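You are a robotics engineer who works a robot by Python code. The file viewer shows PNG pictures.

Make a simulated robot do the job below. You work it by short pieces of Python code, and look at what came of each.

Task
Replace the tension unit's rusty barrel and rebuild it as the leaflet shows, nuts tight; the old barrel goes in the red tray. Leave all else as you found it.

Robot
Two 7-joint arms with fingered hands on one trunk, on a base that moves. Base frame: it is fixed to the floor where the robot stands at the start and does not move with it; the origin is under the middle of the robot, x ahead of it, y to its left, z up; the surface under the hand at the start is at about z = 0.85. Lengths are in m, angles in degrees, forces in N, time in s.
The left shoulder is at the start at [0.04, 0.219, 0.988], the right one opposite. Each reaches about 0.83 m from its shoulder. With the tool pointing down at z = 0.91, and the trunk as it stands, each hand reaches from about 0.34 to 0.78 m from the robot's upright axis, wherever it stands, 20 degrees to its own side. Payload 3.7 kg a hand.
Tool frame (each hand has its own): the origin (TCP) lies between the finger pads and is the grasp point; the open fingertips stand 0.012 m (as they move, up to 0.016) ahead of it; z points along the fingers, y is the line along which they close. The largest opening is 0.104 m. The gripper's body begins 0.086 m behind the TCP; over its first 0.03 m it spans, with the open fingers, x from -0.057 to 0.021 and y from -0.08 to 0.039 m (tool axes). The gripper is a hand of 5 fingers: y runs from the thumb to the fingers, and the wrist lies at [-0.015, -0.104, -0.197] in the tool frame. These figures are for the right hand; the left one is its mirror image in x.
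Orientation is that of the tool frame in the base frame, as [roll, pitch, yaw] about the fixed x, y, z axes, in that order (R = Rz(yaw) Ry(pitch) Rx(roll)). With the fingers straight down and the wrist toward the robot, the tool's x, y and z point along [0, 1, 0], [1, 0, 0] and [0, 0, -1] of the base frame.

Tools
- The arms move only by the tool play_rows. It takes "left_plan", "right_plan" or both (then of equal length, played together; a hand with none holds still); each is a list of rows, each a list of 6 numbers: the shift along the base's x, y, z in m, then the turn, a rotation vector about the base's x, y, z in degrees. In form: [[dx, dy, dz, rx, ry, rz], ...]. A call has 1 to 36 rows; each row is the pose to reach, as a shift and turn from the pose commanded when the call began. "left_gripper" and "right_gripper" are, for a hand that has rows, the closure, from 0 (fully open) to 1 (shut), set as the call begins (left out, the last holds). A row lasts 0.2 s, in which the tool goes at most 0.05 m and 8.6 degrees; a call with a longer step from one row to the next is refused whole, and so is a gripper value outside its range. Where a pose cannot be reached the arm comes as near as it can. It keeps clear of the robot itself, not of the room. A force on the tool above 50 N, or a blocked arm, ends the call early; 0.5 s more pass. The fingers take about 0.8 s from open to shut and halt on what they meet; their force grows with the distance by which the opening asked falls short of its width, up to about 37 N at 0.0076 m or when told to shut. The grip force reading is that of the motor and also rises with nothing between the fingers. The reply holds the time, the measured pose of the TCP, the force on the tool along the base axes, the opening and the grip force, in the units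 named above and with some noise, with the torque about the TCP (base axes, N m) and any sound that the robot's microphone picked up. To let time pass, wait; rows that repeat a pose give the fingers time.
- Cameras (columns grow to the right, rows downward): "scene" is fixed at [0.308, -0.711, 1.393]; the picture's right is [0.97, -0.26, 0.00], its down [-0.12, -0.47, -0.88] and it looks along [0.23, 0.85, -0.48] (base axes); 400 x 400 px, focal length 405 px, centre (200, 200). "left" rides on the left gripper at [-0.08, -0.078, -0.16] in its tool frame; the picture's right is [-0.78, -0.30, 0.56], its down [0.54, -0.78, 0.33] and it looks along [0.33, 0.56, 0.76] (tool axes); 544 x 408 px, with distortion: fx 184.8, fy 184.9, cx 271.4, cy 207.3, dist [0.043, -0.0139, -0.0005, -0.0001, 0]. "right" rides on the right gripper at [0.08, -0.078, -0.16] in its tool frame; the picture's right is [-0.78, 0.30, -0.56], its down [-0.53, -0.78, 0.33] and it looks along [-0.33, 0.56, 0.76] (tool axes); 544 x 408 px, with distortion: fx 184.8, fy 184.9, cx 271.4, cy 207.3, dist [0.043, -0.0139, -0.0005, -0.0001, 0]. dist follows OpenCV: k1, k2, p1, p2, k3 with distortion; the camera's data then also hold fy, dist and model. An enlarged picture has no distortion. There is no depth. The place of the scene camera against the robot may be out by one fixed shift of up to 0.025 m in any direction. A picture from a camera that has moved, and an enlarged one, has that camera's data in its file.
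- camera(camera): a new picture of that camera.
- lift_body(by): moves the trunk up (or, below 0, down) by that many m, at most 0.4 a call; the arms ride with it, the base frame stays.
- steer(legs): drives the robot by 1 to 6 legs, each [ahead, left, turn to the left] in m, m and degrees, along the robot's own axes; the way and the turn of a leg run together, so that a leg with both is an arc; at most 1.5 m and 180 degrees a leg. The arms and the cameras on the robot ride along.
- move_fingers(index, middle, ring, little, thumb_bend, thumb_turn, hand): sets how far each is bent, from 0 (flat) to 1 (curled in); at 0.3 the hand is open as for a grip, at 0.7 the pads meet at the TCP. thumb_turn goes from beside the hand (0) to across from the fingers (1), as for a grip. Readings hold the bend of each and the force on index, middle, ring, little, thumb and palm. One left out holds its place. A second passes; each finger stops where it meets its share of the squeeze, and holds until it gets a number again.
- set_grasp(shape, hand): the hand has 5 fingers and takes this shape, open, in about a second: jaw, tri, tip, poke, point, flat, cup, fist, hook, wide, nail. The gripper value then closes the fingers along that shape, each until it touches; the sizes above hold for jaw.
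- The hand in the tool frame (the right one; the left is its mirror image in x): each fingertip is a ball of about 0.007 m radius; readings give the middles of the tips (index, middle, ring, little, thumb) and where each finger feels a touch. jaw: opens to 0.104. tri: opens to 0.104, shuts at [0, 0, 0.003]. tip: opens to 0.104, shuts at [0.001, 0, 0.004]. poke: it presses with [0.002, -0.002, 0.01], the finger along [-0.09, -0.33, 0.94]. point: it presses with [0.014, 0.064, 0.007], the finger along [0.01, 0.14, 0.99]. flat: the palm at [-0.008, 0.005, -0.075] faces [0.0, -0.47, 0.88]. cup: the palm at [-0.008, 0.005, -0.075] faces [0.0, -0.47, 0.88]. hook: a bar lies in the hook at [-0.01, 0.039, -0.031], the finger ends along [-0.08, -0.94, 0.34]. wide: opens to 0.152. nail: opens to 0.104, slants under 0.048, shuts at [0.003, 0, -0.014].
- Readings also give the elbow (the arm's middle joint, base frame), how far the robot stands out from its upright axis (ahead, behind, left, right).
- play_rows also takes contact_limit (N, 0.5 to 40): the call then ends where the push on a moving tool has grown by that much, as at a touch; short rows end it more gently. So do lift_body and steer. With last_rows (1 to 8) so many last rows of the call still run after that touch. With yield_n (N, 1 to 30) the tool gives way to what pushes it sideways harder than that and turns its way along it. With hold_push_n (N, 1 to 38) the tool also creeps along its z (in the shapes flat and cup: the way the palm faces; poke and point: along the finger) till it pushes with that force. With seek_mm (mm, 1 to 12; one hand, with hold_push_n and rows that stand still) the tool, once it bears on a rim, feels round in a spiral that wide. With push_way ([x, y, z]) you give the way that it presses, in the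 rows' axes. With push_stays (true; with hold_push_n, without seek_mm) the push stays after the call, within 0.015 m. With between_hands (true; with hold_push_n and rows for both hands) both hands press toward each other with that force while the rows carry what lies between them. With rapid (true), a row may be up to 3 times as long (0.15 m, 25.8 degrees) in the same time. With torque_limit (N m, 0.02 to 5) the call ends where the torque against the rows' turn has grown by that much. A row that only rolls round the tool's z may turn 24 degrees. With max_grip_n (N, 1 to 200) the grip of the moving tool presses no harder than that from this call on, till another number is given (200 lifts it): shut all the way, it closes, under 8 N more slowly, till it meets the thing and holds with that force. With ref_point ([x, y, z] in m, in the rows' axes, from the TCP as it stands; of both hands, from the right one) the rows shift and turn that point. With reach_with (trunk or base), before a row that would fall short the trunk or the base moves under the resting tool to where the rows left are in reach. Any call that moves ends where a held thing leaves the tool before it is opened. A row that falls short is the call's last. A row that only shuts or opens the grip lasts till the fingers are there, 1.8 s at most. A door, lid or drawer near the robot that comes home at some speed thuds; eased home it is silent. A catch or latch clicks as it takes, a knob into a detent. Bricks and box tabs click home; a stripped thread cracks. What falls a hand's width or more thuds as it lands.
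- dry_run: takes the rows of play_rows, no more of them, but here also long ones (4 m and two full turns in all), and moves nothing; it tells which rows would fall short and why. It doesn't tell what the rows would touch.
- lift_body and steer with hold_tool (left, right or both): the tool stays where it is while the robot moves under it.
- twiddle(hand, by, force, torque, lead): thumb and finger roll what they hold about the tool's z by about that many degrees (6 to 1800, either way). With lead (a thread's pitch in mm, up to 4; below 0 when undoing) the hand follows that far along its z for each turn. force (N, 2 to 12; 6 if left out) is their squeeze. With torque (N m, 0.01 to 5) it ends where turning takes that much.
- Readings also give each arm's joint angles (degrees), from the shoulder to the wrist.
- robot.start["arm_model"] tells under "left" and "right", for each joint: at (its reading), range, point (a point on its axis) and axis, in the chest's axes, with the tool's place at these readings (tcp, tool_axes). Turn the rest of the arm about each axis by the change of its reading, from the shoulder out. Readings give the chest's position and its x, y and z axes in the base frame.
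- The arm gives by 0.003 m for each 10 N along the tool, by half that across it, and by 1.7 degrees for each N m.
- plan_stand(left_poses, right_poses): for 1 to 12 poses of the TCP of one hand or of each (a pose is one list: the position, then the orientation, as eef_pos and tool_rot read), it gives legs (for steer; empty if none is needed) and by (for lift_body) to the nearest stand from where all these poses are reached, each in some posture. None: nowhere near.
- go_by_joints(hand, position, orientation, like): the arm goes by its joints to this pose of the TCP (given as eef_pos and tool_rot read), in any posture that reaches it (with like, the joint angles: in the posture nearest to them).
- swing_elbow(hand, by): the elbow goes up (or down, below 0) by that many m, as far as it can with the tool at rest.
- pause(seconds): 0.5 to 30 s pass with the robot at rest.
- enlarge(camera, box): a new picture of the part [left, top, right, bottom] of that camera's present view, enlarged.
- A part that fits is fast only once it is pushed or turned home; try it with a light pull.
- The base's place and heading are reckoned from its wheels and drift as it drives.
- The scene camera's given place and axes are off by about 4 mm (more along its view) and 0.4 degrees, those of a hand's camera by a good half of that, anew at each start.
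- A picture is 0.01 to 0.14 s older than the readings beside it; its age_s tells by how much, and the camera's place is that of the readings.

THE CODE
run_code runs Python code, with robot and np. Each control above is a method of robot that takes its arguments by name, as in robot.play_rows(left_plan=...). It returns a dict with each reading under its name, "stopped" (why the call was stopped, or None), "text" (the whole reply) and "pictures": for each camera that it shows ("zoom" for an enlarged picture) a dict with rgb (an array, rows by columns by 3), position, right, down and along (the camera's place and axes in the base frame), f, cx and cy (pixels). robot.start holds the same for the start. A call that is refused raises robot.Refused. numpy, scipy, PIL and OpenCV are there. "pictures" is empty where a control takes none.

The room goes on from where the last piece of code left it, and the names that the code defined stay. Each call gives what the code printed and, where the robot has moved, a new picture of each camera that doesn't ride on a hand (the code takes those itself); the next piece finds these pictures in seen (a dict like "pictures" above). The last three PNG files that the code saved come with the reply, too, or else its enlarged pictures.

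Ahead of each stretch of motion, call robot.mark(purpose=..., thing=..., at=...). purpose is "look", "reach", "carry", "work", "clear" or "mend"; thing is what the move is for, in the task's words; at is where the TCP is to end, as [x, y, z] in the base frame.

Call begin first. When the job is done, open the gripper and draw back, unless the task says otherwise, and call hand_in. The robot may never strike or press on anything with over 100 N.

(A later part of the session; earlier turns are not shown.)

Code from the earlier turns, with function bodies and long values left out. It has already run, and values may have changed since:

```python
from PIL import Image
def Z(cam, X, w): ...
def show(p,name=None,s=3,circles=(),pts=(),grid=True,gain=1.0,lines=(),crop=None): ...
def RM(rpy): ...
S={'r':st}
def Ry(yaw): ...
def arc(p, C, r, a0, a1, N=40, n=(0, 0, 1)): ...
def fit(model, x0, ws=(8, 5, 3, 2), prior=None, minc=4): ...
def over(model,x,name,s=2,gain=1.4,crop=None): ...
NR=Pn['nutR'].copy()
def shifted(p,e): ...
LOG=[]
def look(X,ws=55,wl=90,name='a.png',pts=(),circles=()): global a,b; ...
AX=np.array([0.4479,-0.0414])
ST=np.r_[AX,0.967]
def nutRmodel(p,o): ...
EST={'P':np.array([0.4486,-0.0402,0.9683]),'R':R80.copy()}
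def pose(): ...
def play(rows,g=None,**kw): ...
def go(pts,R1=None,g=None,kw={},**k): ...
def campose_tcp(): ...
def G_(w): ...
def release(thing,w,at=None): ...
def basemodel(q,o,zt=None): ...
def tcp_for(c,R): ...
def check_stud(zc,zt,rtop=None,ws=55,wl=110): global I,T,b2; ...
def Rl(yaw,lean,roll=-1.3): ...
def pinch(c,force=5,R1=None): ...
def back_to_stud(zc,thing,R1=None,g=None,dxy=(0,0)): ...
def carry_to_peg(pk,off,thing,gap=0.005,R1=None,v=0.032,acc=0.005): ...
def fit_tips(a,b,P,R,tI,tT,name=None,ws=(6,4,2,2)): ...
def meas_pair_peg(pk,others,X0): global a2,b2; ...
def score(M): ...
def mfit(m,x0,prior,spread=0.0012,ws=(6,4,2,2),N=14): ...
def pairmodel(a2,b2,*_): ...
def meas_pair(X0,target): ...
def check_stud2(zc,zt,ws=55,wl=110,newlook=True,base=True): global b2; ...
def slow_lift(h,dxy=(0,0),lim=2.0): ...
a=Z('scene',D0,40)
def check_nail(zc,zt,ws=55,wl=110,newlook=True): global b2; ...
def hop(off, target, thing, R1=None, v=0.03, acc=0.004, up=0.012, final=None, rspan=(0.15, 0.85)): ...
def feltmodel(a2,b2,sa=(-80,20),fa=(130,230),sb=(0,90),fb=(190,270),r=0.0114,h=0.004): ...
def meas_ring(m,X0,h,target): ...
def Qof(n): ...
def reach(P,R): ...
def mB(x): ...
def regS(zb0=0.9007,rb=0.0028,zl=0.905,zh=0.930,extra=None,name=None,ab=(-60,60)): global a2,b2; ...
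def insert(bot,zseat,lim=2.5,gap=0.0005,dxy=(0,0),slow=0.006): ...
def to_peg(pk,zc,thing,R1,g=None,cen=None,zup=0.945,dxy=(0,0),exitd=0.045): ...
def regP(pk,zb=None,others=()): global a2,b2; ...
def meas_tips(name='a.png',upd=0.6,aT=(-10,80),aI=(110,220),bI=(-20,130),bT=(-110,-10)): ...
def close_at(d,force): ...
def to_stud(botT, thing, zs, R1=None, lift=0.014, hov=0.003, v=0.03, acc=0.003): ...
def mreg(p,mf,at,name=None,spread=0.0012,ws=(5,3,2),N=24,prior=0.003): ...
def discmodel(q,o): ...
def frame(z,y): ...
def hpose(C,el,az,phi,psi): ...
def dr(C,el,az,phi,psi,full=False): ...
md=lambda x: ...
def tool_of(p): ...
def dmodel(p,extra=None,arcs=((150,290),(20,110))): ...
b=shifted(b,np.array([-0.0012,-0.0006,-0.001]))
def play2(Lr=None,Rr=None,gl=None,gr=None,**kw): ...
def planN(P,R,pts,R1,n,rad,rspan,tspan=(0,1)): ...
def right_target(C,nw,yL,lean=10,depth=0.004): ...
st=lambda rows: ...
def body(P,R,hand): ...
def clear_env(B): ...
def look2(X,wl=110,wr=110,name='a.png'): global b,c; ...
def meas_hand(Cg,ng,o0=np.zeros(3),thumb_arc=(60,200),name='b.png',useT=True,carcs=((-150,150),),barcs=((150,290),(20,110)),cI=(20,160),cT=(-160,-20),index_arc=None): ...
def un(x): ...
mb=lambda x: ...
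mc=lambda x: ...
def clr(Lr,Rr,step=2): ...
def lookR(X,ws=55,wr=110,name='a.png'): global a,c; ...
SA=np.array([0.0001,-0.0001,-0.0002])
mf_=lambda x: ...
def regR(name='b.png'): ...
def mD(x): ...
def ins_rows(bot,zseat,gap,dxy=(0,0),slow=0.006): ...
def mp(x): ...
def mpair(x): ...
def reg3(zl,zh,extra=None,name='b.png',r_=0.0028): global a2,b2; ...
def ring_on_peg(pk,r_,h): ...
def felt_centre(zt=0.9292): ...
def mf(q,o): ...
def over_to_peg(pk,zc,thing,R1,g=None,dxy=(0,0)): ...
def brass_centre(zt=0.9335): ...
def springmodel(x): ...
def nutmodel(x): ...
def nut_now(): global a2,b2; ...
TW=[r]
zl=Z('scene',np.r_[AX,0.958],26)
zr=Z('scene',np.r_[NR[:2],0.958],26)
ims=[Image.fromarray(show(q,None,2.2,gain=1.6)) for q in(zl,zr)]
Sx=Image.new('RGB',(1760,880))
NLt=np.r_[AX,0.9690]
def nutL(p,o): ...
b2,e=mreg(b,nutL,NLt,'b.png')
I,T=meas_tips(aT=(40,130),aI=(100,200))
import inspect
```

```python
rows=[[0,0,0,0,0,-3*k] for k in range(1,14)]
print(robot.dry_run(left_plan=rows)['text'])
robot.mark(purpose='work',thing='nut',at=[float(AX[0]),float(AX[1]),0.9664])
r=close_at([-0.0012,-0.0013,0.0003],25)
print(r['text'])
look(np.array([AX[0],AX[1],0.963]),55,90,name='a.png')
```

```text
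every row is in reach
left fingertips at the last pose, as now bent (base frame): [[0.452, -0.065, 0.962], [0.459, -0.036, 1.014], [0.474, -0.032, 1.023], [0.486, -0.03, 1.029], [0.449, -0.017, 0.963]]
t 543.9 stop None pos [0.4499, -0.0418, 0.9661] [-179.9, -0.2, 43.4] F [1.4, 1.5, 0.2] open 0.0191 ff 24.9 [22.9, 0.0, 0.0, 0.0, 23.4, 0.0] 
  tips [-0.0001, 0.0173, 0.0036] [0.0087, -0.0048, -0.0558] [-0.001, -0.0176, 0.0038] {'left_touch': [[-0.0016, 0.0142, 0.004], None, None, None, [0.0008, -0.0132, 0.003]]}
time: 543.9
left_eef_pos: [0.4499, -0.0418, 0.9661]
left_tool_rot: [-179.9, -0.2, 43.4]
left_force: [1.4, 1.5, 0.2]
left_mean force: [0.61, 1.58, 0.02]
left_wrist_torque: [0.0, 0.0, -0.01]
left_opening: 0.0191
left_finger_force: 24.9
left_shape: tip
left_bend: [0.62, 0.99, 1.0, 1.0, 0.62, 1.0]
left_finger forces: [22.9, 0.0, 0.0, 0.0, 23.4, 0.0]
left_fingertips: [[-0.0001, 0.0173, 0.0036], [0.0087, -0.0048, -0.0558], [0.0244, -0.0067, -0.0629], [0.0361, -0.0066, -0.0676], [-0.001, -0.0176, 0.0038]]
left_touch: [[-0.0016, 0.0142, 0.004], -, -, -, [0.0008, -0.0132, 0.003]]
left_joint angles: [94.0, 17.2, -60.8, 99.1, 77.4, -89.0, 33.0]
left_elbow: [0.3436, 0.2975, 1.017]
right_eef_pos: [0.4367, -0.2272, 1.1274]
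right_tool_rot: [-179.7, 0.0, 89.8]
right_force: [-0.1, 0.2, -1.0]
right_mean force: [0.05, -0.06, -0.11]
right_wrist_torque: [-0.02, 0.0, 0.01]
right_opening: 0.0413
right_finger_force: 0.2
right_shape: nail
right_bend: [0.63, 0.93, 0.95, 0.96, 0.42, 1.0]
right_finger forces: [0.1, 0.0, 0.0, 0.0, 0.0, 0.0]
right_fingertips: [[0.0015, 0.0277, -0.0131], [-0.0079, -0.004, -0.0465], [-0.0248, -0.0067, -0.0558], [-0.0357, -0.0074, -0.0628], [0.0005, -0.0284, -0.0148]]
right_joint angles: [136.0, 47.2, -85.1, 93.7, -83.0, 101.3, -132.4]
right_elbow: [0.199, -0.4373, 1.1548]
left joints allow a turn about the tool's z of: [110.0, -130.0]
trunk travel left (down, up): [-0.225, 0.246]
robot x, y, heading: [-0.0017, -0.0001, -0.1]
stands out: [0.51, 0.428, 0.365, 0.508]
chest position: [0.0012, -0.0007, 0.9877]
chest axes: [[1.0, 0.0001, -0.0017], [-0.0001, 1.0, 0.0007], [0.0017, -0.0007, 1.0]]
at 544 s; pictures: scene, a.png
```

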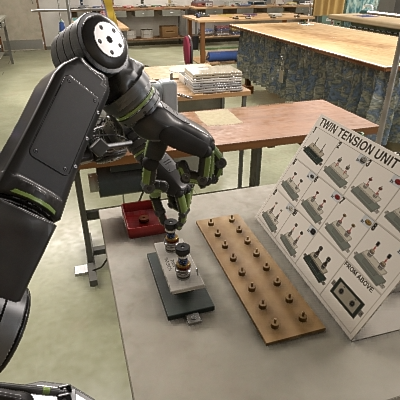

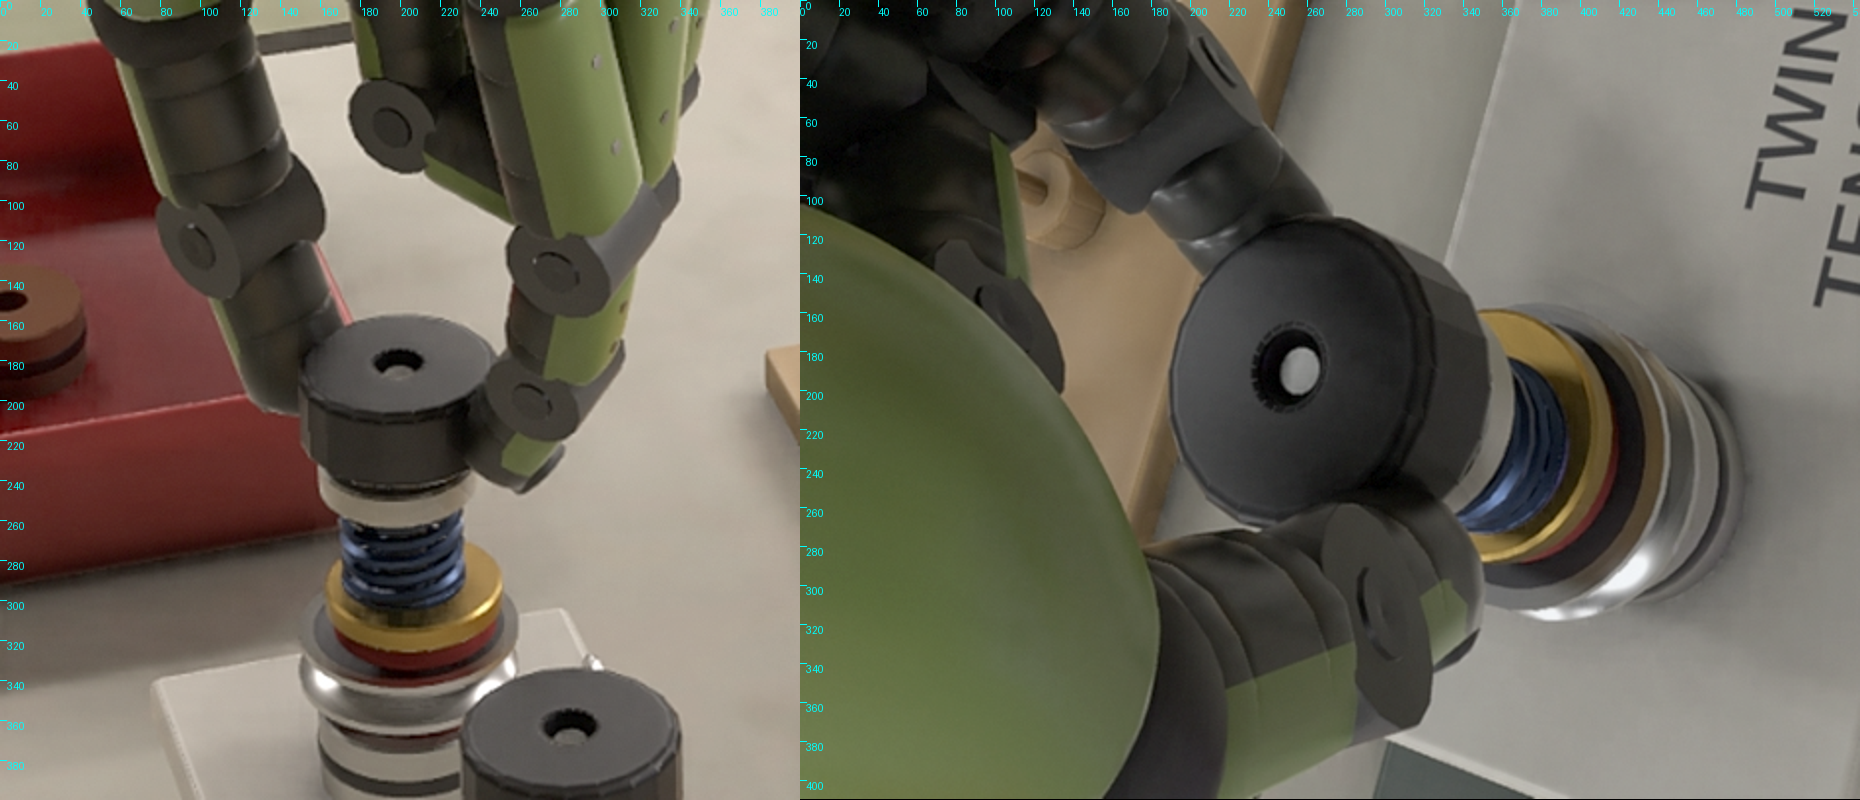

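```python
robot.mark(purpose='work',thing='nut',at=[float(AX[0]),float(AX[1]),0.9664])
rows=[[0,0,0,0,0,-2.5*k] for k in range(1,17)]
r=play(rows,torque_limit=0.25)
print(r['text'][:1200])
look(np.array([AX[0],AX[1],0.963]),55,90,name='a.png')
```

```text
t 550.0 stop stopped in row 16 (left hand): the torque grew by the amount asked; the commanded pose is now the measured one pos [0.4555, -0.0415, 0.9647] [179.9, -0.9, 5.1] F [5.0, 0.9, 0.3] open 0.0192 ff 25.3 [24.1, 0.0, 0.1, 0.0, 21.3, 0.0] 
  tips [-0.0005, 0.0172, 0.0034] [0.0092, -0.0016, -0.0589] [-0.001, -0.0162, 0.0035] {'left_touch': [[-0.0023, 0.0146, 0.0047], None, None, None, [-0.0005, -0.0112, 0.0026]]}
time: 550.0
left_eef_pos: [0.4555, -0.0415, 0.9647]
left_tool_rot: [179.9, -0.9, 5.1]
left_force: [5.0, 0.9, 0.3]
left_wrist_torque: [-0.03, -0.02, 0.24]
left_opening: 0.0192
left_finger_force: 25.3
left_shape: tip
left_bend: [0.62, 1.0, 1.0, 1.0, 0.62, 1.0]
left_finger forces: [24.1, 0.0, 0.1, 0.0, 21.3, 0.0]
left_fingertips: [[-0.0005, 0.0172, 0.0034], [0.0092, -0.0016, -0.0589], [0.0249, -0.0056, -0.0659], [0.0379, -0.0045, -0.0713], [-0.001, -0.0162, 0.0035]]
left_touch: [[-0.0023, 0.0146, 0.0047], -, -, -, [-0.0005, -0.0112, 0.0026]]
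left_joint angles: [89.4, 14.4, -54.1, 85.2, 94.3, -89.2, -13.2]
left_elbow: [0.3526, 0.284, 0.9946]
right_eef_pos: [0.4363, -0.2276, 1.1276]
right_tool_rot: [-179.7, 0.0, 89.8]
right_force: [-0.2, 0.0, -0.5]
right_wrist_torque: [0.01, 0.02, 0.0]
right_opening: 0.0413
right_finger_force: 0.0
right_shape: nail
right_bend: [0.63, 0.93, 0.95, 0.96, 0.42, 1.0]
right_finger forces: [0.0, 0.0, 0.0, 0.0, 0.1, 0.0]
right_fingertips: [[0.0015, 0.0277, -0.0131], [-0.0079, -0.004, -0.0465], [-0.0248, -0.0067, -0.0558], [-0.0357, -0.0074, -0.0628], [0.0005, -0.0284, -0.0148]]
right_joint angles: [136.1, 47.3, -85.0, 93.8, -82.9, 101.3, -132.3]
right_elbow: [0
at 550 s; pictures: scene, a.png
```

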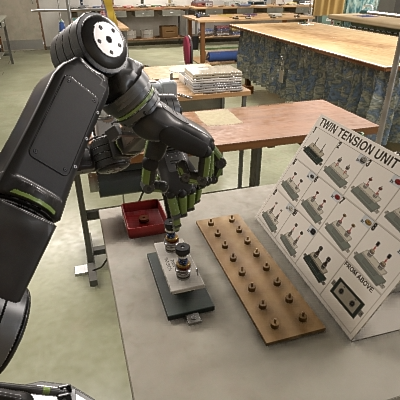

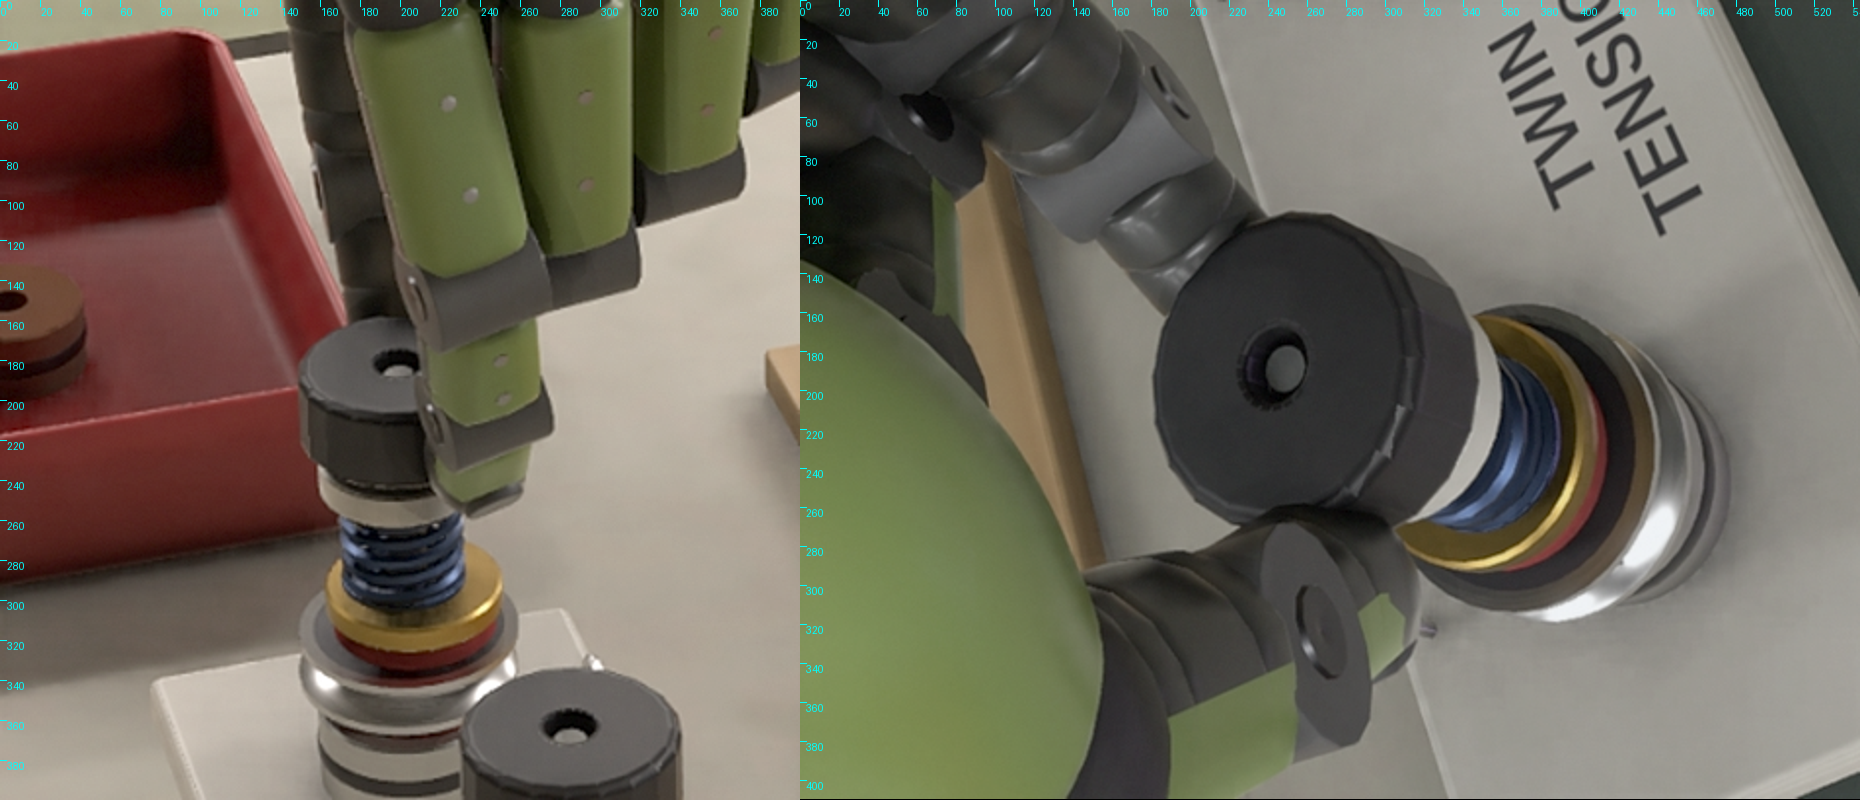

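```python
print(type(LOG), len(LOG)); 
try: print(str(LOG)[:1500])
except Exception as e: print(e)
print(str(TW)[:600])
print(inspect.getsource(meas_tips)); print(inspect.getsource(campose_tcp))
for k in ('r','rr','r5','r6','rs'):
    v=globals()[k]
    if isinstance(v,dict) and 'time' in v: print(k,v['time'],v.get('left_wrist_torque'))
print(campose_tcp())
```

```text
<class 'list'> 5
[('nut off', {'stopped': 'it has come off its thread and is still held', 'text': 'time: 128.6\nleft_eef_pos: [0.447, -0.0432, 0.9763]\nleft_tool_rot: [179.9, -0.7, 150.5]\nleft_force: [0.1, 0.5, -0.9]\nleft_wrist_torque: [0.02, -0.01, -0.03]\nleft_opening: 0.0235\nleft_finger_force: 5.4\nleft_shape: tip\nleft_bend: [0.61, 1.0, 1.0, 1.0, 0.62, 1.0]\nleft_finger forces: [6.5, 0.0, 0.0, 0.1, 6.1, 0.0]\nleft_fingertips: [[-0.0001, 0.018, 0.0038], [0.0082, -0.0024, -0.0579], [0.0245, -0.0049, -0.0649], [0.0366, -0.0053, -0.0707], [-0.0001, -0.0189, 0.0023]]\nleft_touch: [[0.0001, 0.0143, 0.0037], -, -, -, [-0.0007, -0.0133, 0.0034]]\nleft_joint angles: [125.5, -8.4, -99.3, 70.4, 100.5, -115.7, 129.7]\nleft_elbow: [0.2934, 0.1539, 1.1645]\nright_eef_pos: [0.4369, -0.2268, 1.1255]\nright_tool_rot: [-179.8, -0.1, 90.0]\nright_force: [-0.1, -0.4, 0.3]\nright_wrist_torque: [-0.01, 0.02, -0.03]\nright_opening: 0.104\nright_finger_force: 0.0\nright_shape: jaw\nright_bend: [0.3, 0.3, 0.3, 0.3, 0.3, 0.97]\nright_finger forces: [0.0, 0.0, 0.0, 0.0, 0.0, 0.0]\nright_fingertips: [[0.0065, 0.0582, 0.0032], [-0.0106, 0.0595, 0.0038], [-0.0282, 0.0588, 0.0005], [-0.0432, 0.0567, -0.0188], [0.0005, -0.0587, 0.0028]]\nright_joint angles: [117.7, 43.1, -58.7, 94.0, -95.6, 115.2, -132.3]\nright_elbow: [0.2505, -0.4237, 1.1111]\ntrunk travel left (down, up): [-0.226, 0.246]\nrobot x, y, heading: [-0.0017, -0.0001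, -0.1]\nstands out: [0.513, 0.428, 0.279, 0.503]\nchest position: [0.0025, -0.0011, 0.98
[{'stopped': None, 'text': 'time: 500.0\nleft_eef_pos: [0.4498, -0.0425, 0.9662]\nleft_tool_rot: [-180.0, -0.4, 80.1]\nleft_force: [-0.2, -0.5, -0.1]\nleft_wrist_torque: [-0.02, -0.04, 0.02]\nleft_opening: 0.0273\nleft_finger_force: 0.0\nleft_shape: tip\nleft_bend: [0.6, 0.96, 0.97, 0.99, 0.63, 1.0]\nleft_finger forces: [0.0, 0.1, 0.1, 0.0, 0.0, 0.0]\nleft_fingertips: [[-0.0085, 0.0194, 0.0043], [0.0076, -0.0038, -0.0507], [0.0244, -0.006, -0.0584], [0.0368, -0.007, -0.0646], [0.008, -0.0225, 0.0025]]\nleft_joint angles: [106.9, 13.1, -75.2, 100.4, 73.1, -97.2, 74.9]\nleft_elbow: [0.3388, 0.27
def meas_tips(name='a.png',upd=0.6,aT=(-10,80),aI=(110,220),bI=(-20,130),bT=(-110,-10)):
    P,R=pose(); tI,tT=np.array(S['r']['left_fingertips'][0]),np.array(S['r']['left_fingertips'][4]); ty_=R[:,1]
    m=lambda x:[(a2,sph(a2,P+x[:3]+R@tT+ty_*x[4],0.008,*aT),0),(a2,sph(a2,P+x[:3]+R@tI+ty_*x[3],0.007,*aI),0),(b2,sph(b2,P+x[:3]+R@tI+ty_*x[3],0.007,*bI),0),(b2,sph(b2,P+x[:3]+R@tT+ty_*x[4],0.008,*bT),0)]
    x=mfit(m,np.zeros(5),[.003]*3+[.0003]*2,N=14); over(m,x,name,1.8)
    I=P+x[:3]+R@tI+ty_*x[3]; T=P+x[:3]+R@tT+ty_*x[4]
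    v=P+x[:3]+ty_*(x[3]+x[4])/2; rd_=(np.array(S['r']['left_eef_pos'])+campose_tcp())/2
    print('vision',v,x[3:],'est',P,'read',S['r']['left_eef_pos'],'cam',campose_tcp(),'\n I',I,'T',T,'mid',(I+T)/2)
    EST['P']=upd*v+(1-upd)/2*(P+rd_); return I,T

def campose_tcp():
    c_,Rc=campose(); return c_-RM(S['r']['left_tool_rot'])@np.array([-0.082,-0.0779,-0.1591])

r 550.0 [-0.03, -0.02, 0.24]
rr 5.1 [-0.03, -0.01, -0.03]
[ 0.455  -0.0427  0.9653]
at 550 s; pictures: none, as the robot has not moved
```

```python
T=[]
for i in range(4):
    q=robot.camera(camera='left')
    T.append((q.get('time'),q.get('left_wrist_torque'),q.get('left_force'),q.get('left_eef_pos'),q.get('left_tool_rot')))
for t in T: print(t)
print(LOG[0][1]['text'][1450:])
for i,t in enumerate(TW): print(i,t['stopped'],t['time'],t['left_wrist_torque'],t['left_tool_rot'],t['text'][-200:])
```

```text
(None, None, None, None, None)
(None, None, None, None, None)
(None, None, None, None, None)
(None, None, None, None, None)
0015, -0.0017, 1.0]]
fingers rolled: -180.0
strokes: 2
stopped: it has come off its thread and is still held
0 None 500.0 [-0.02, -0.04, 0.02] [-180.0, -0.4, 80.1] tands out: [0.503, 0.428, 0.33, 0.509]
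chest position: [0.0007, -0.0018, 0.9873]
chest axes: [[1.0, 0.0001, -0.0013], [-0.0001, 1.0, 0.0012], [0.0013, -0.0012, 1.0]]
fingers rolled: 1129.0
strokes: 30
1 None 542.4 [-0.02, 0.0, -0.01] [-179.9, -0.2, 43.3] 1, -0.1]
stands out: [0.511, 0.428, 0.365, 0.509]
chest position: [0.0009, -0.001, 0.9877]
chest axes: [[1.0, 0.0, -0.0014], [0.0, 1.0, 0.001], [0.0014, -0.001, 1.0]]
fingers rolled: 500.0
strokes: 16
at 550 s; pictures: none, as the robot has not moved
```

```python
robot.mark(purpose='work',thing='nut',at=[float(AX[0]),float(AX[1]),0.9652])
rows=[[-0.005*min(1,k/4),0,0.0004*min(1,k/4),0,0,-1.0*k] for k in range(1,15)]
r=play(rows,torque_limit=0.1)
print(r['left_wrist_torque'],r['left_joint angles'],r['left_elbow'],r['chest position'],r['robot x, y, heading'])
look(np.array([AX[0],AX[1],0.963]),55,90,name='a.png')
```

```text
t 551.8 stop stopped in row 5 (left hand): the torque grew by the amount asked; the commanded pose is now the measured one pos [0.4554, -0.0414, 0.9647] [179.5, -1.3, 2.5] F [4.8, -0.8, 0.0] open 0.0187 ff 25.1 [24.7, 0.0, 0.0, 0.0, 20.7, 0.1] 
  tips [-0.0005, 0.0172, 0.0034] [0.0092, -0.0016, -0.0589] [0.0004, -0.0163, 0.0017] {'left_touch': [[-0.0015, 0.014, 0.0043], None, None, None, [-0.0002, -0.011, 0.0019]]}
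[-0.04, -0.01, 0.25] [89.0, 14.1, -53.5, 84.5, 95.3, -89.6, -16.4] [0.3535, 0.28, 0.9928] [0.0026, -0.0007, 0.9867] [-0.0019, -0.0001, -0.1]
at 552 s; pictures: scene, a.png
```

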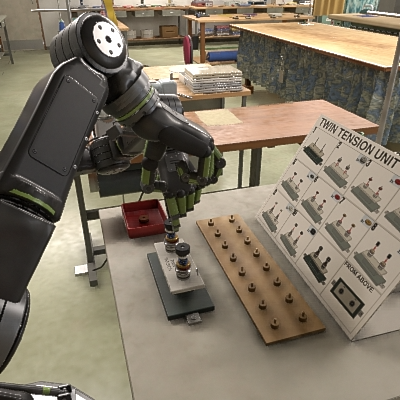

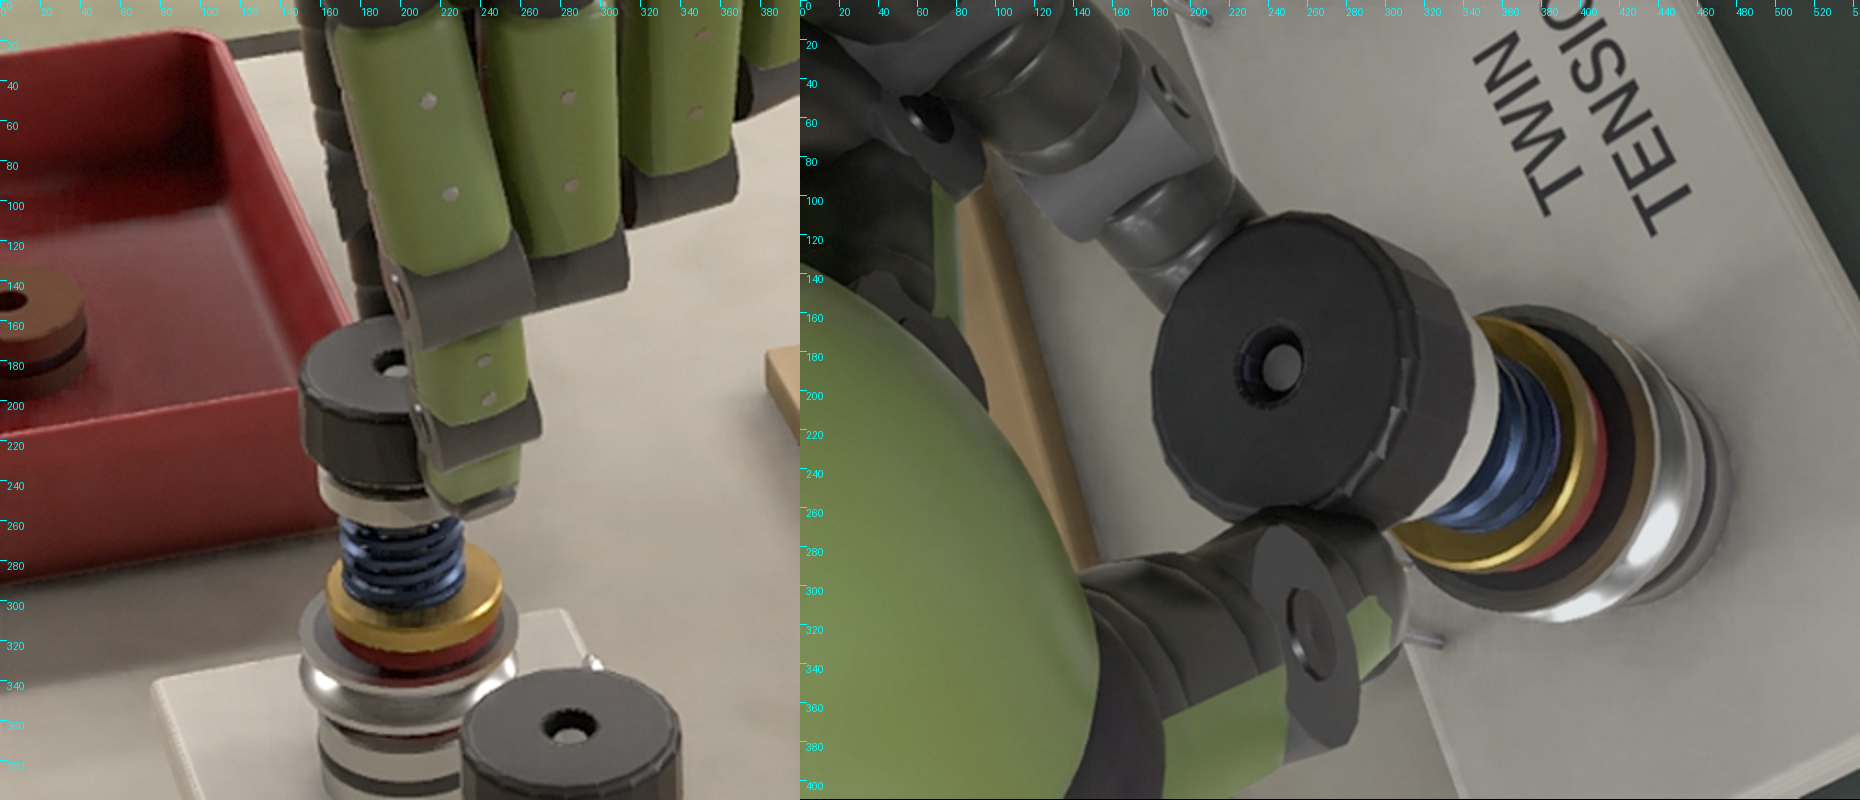

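```python
X=np.array([AX[0],AX[1],0.964])
sa0=Z('scene',X,30); sb0=Z('left',X,70)
robot.mark(purpose='work',thing='nut',at=[float(AX[0])+0.005,float(AX[1]),0.9648])
rows=[[0,0,0,0,0,-1.0*k] for k in range(1,13)]
r=play(rows,torque_limit=0.13,ref_point=[-0.0055,0,0])
print(r['left_wrist_torque'])
sa1=Z('scene',X,30); sb1=Z('left',X,70)
def up(q,g=2.5,s=2): 
    im=np.clip((q['rgb'].astype(float)/255)**0.7*255*g/1.6,0,255).astype(np.uint8); I=Image.fromarray(im); return I.resize((int(I.width*s),int(I.height*s)),Image.BICUBIC)
Sx=Image.new('RGB',(1600,1400)); Sx.paste(up(sa0),(0,0)); Sx.paste(up(sa1),(800,0)); Sx.paste(up(sb0,s=1.47),(0,800)); Sx.paste(up(sb1,s=1.47),(800,800)); Sx.save('a.png')
```

```text
t 554.7 stop None pos [0.4575, -0.0496, 0.965] [179.0, -1.4, -9.5] F [14.0, -17.5, -1.0] open 0.0088 ff 25.1 [25.9, 0.0, 0.1, 0.0, 0.0, 0.0] 
  tips [-0.0009, 0.0111, 0.0027] [0.0092, -0.0016, -0.0589] [0.0048, 0.0069, -0.0045] {'left_touch': [[-0.0027, 0.0087, 0.0029], None, None, None, None]}
[-0.05, -0.02, 0.13]
at 555 s; pictures: scene, a.png
```

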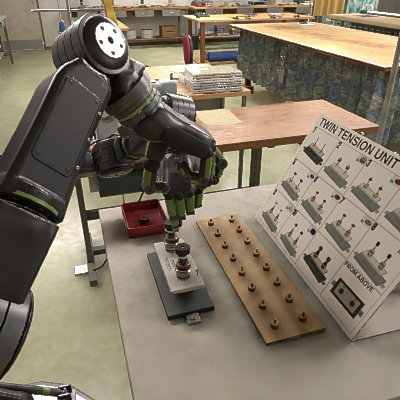

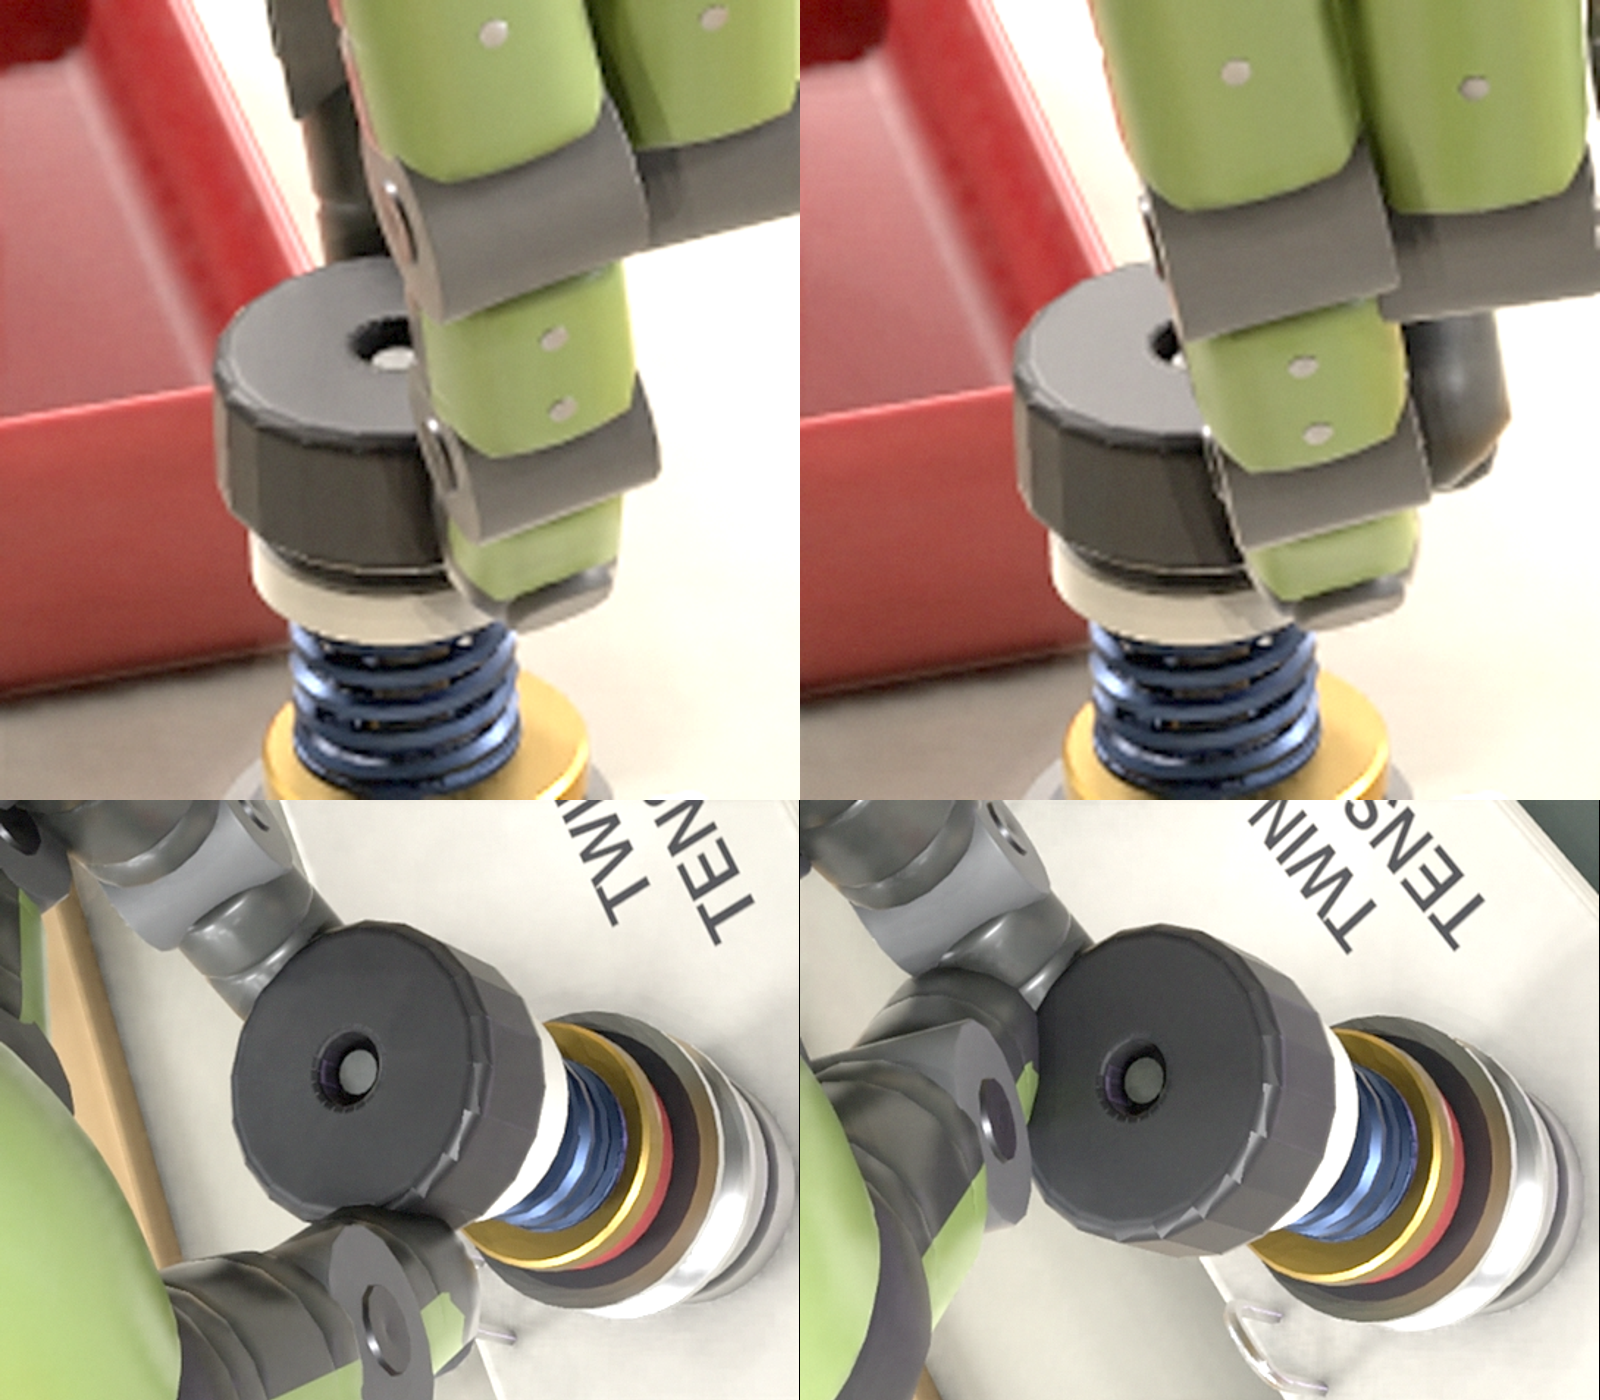

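```python
print(NR, NLt, EST)
P,R=pose()
print(S['r']['left_fingertips'])
```

```text
[ 0.4516 -0.1318  0.9695] [ 0.4479 -0.0414  0.969 ] {'P': array([ 0.4554, -0.0431,  0.9653]), 'R': array([[ 0.986 , -0.1652,  0.0209],
       [-0.165 , -0.9862, -0.0124],
       [ 0.0227,  0.0087, -0.9997]])}
[[-0.0009, 0.0111, 0.0027], [0.0092, -0.0016, -0.0589], [0.0249, -0.0056, -0.0659], [0.0379, -0.0045, -0.0713], [0.0048, 0.0069, -0.0045]]
at 555 s; pictures: none, as the robot has not moved
```

```python
robot.mark(purpose='mend',thing='nut',at=[float(AX[0]),float(AX[1]),0.966])
r=play([[0.004,-0.006,0.001,0,0,0],[0.007,-0.009,0.007,0,0,1],[0.007,-0.008,0.016,0,0,4],[0.005,-0.005,0.022,0,0,9]])
EST['P']=(np.array(r['left_eef_pos'])+campose_tcp())/2; EST['R']=RM(r['left_tool_rot'])
print(EST)
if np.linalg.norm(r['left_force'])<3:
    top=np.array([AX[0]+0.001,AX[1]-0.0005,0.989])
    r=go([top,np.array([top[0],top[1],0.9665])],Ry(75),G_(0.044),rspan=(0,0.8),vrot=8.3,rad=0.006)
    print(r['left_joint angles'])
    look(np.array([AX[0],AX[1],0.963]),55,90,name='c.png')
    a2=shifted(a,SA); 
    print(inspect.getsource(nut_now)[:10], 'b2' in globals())
```

```text
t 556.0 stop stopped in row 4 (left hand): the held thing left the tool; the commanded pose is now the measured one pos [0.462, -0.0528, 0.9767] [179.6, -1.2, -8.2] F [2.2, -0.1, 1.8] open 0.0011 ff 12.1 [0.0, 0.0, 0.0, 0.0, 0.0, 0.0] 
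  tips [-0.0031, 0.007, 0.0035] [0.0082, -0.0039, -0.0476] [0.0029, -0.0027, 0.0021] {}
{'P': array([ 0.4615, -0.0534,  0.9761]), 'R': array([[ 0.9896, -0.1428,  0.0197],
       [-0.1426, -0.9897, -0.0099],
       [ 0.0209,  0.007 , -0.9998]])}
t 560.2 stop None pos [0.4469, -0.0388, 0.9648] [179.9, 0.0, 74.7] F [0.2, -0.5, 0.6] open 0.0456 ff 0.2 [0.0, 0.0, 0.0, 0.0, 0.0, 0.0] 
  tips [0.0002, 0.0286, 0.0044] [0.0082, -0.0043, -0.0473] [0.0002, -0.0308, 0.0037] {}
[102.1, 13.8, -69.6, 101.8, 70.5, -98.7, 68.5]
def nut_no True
at 560 s; pictures: scene, c.png
```

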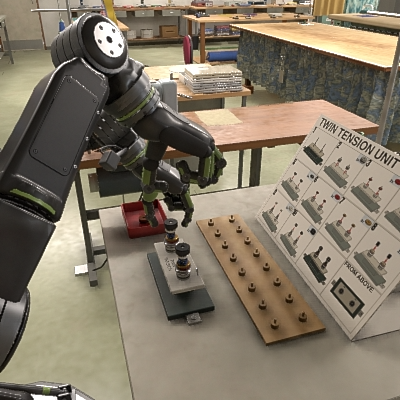

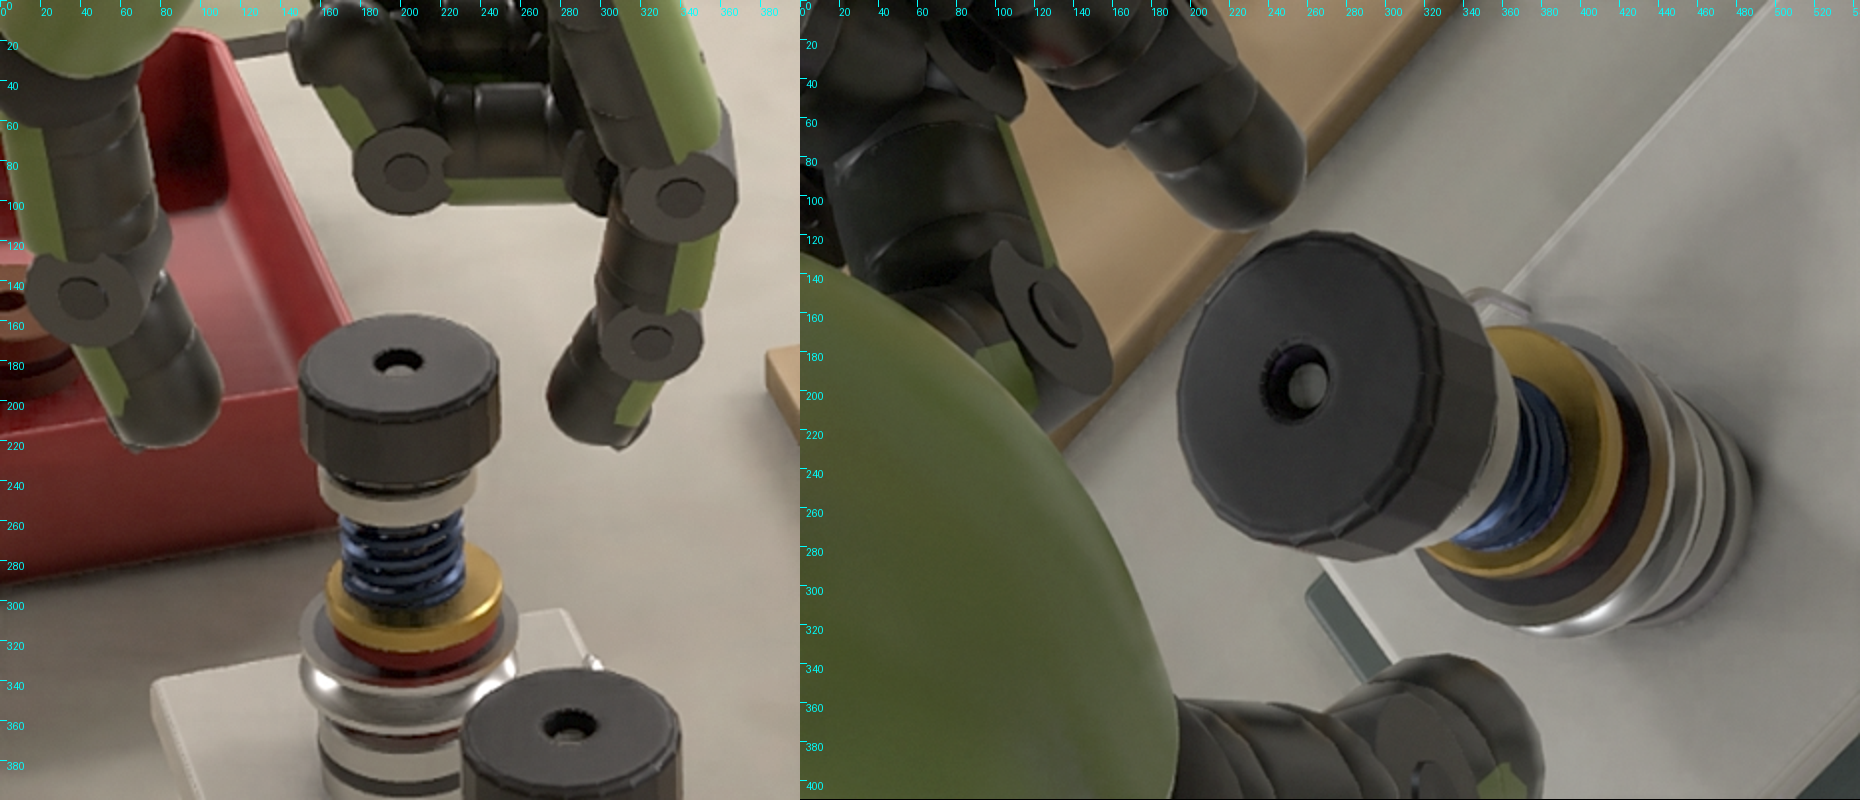

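```python
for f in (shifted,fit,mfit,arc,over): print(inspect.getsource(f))
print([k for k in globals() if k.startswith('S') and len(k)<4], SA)
a2=shifted(a,SA)
mb=lambda s:[(shifted(b,np.array([s[0],s[1],0.0])),arc(shifted(b,np.array([s[0],s[1],0.0])),NLt,0.0035,0,360),1)]
print(campose_tcp(), EST)
```

```text
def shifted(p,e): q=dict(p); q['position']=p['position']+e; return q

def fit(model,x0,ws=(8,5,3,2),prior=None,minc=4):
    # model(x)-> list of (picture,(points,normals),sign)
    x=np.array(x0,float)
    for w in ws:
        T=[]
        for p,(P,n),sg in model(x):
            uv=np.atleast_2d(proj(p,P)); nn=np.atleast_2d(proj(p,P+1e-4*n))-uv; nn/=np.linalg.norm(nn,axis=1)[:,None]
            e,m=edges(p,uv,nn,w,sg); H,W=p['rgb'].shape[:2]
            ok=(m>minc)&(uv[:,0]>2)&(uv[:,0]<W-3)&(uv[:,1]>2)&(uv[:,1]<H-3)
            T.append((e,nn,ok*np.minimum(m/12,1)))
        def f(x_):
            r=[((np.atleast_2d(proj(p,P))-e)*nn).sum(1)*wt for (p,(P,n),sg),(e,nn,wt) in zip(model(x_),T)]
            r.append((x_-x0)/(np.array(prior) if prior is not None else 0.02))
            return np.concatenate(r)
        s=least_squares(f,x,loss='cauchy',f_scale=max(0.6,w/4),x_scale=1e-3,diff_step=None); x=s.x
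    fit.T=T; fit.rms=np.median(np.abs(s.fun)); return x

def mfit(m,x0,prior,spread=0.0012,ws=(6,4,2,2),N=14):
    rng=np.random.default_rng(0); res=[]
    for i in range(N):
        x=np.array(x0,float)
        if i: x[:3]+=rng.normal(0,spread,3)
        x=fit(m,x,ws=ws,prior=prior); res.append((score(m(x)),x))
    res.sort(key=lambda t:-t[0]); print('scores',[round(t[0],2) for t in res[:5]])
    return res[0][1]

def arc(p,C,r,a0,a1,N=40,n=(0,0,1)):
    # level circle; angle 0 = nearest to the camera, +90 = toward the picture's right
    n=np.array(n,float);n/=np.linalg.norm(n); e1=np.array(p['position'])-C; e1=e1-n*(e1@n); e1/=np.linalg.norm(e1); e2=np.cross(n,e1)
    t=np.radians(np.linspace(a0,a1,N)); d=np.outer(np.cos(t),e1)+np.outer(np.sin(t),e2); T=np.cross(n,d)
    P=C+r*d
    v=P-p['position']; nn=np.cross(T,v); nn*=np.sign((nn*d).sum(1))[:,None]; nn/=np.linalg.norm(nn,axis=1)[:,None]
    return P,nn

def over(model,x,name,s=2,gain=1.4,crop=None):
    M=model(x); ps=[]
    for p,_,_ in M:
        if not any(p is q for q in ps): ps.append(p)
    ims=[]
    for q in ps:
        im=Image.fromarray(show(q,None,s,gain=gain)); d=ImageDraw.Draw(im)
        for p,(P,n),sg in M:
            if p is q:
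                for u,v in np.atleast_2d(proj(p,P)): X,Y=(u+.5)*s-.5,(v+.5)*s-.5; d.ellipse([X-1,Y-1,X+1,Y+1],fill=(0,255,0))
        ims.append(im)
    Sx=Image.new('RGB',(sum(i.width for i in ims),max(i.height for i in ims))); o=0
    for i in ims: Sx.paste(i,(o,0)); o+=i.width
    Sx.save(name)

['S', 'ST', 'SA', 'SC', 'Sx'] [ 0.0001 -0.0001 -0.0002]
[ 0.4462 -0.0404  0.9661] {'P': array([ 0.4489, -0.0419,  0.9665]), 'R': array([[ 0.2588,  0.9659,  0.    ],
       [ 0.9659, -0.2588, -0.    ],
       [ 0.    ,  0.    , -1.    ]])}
at 560 s; pictures: none, as the robot has not moved
```

```python
NT=np.array([AX[0],AX[1],0.969])
def mb(s):
    q=shifted(b,np.array([s[0],s[1],0.0]))
    return [(q,arc(q,NT-[0,0,0.0006],0.0138,110,250),0),(q,arc(q,NT-[0,0,0.011],0.0138,-70,70),0)]
best=max((fit(mb,np.array([dx,dy]),ws=(6,4,2)) for dx in(-.002,0,.002) for dy in(-.002,0,.002)),key=lambda s:score(mb(s)))
print('hand cam shift',best); b2=shifted(b,np.r_[best,0]); over(mb,best,'b.png',2)
print('tcp from hand cam',campose_tcp()+np.r_[best,0])
EST['P']=np.array([0.4465,-0.0395,0.9655])
I,T=meas_tips('a.png'); print('mid - nut',((I+T)/2-NT)*1000)
```

```text
hand cam shift [-0.0001  0.0006]
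tcp from hand cam [ 0.4462 -0.0398  0.9661]
scores [np.float64(6.02), np.float64(6.02), np.float64(6.02), np.float64(6.02), np.float64(6.02)]
vision [ 0.4465 -0.0398  0.9677] [ 0.    -0.001] est [ 0.4465 -0.0395  0.9655] read [0.4469, -0.0388, 0.9648] cam [ 0.4462 -0.0404  0.9661] 
 I [ 0.4746 -0.0472  0.9633] T [ 0.4163 -0.0315  0.964 ] mid [ 0.4454 -0.0394  0.9636]
mid - nut [-2.4534  2.0427 -5.3728]
at 560 s; pictures: b.png, a.png
```

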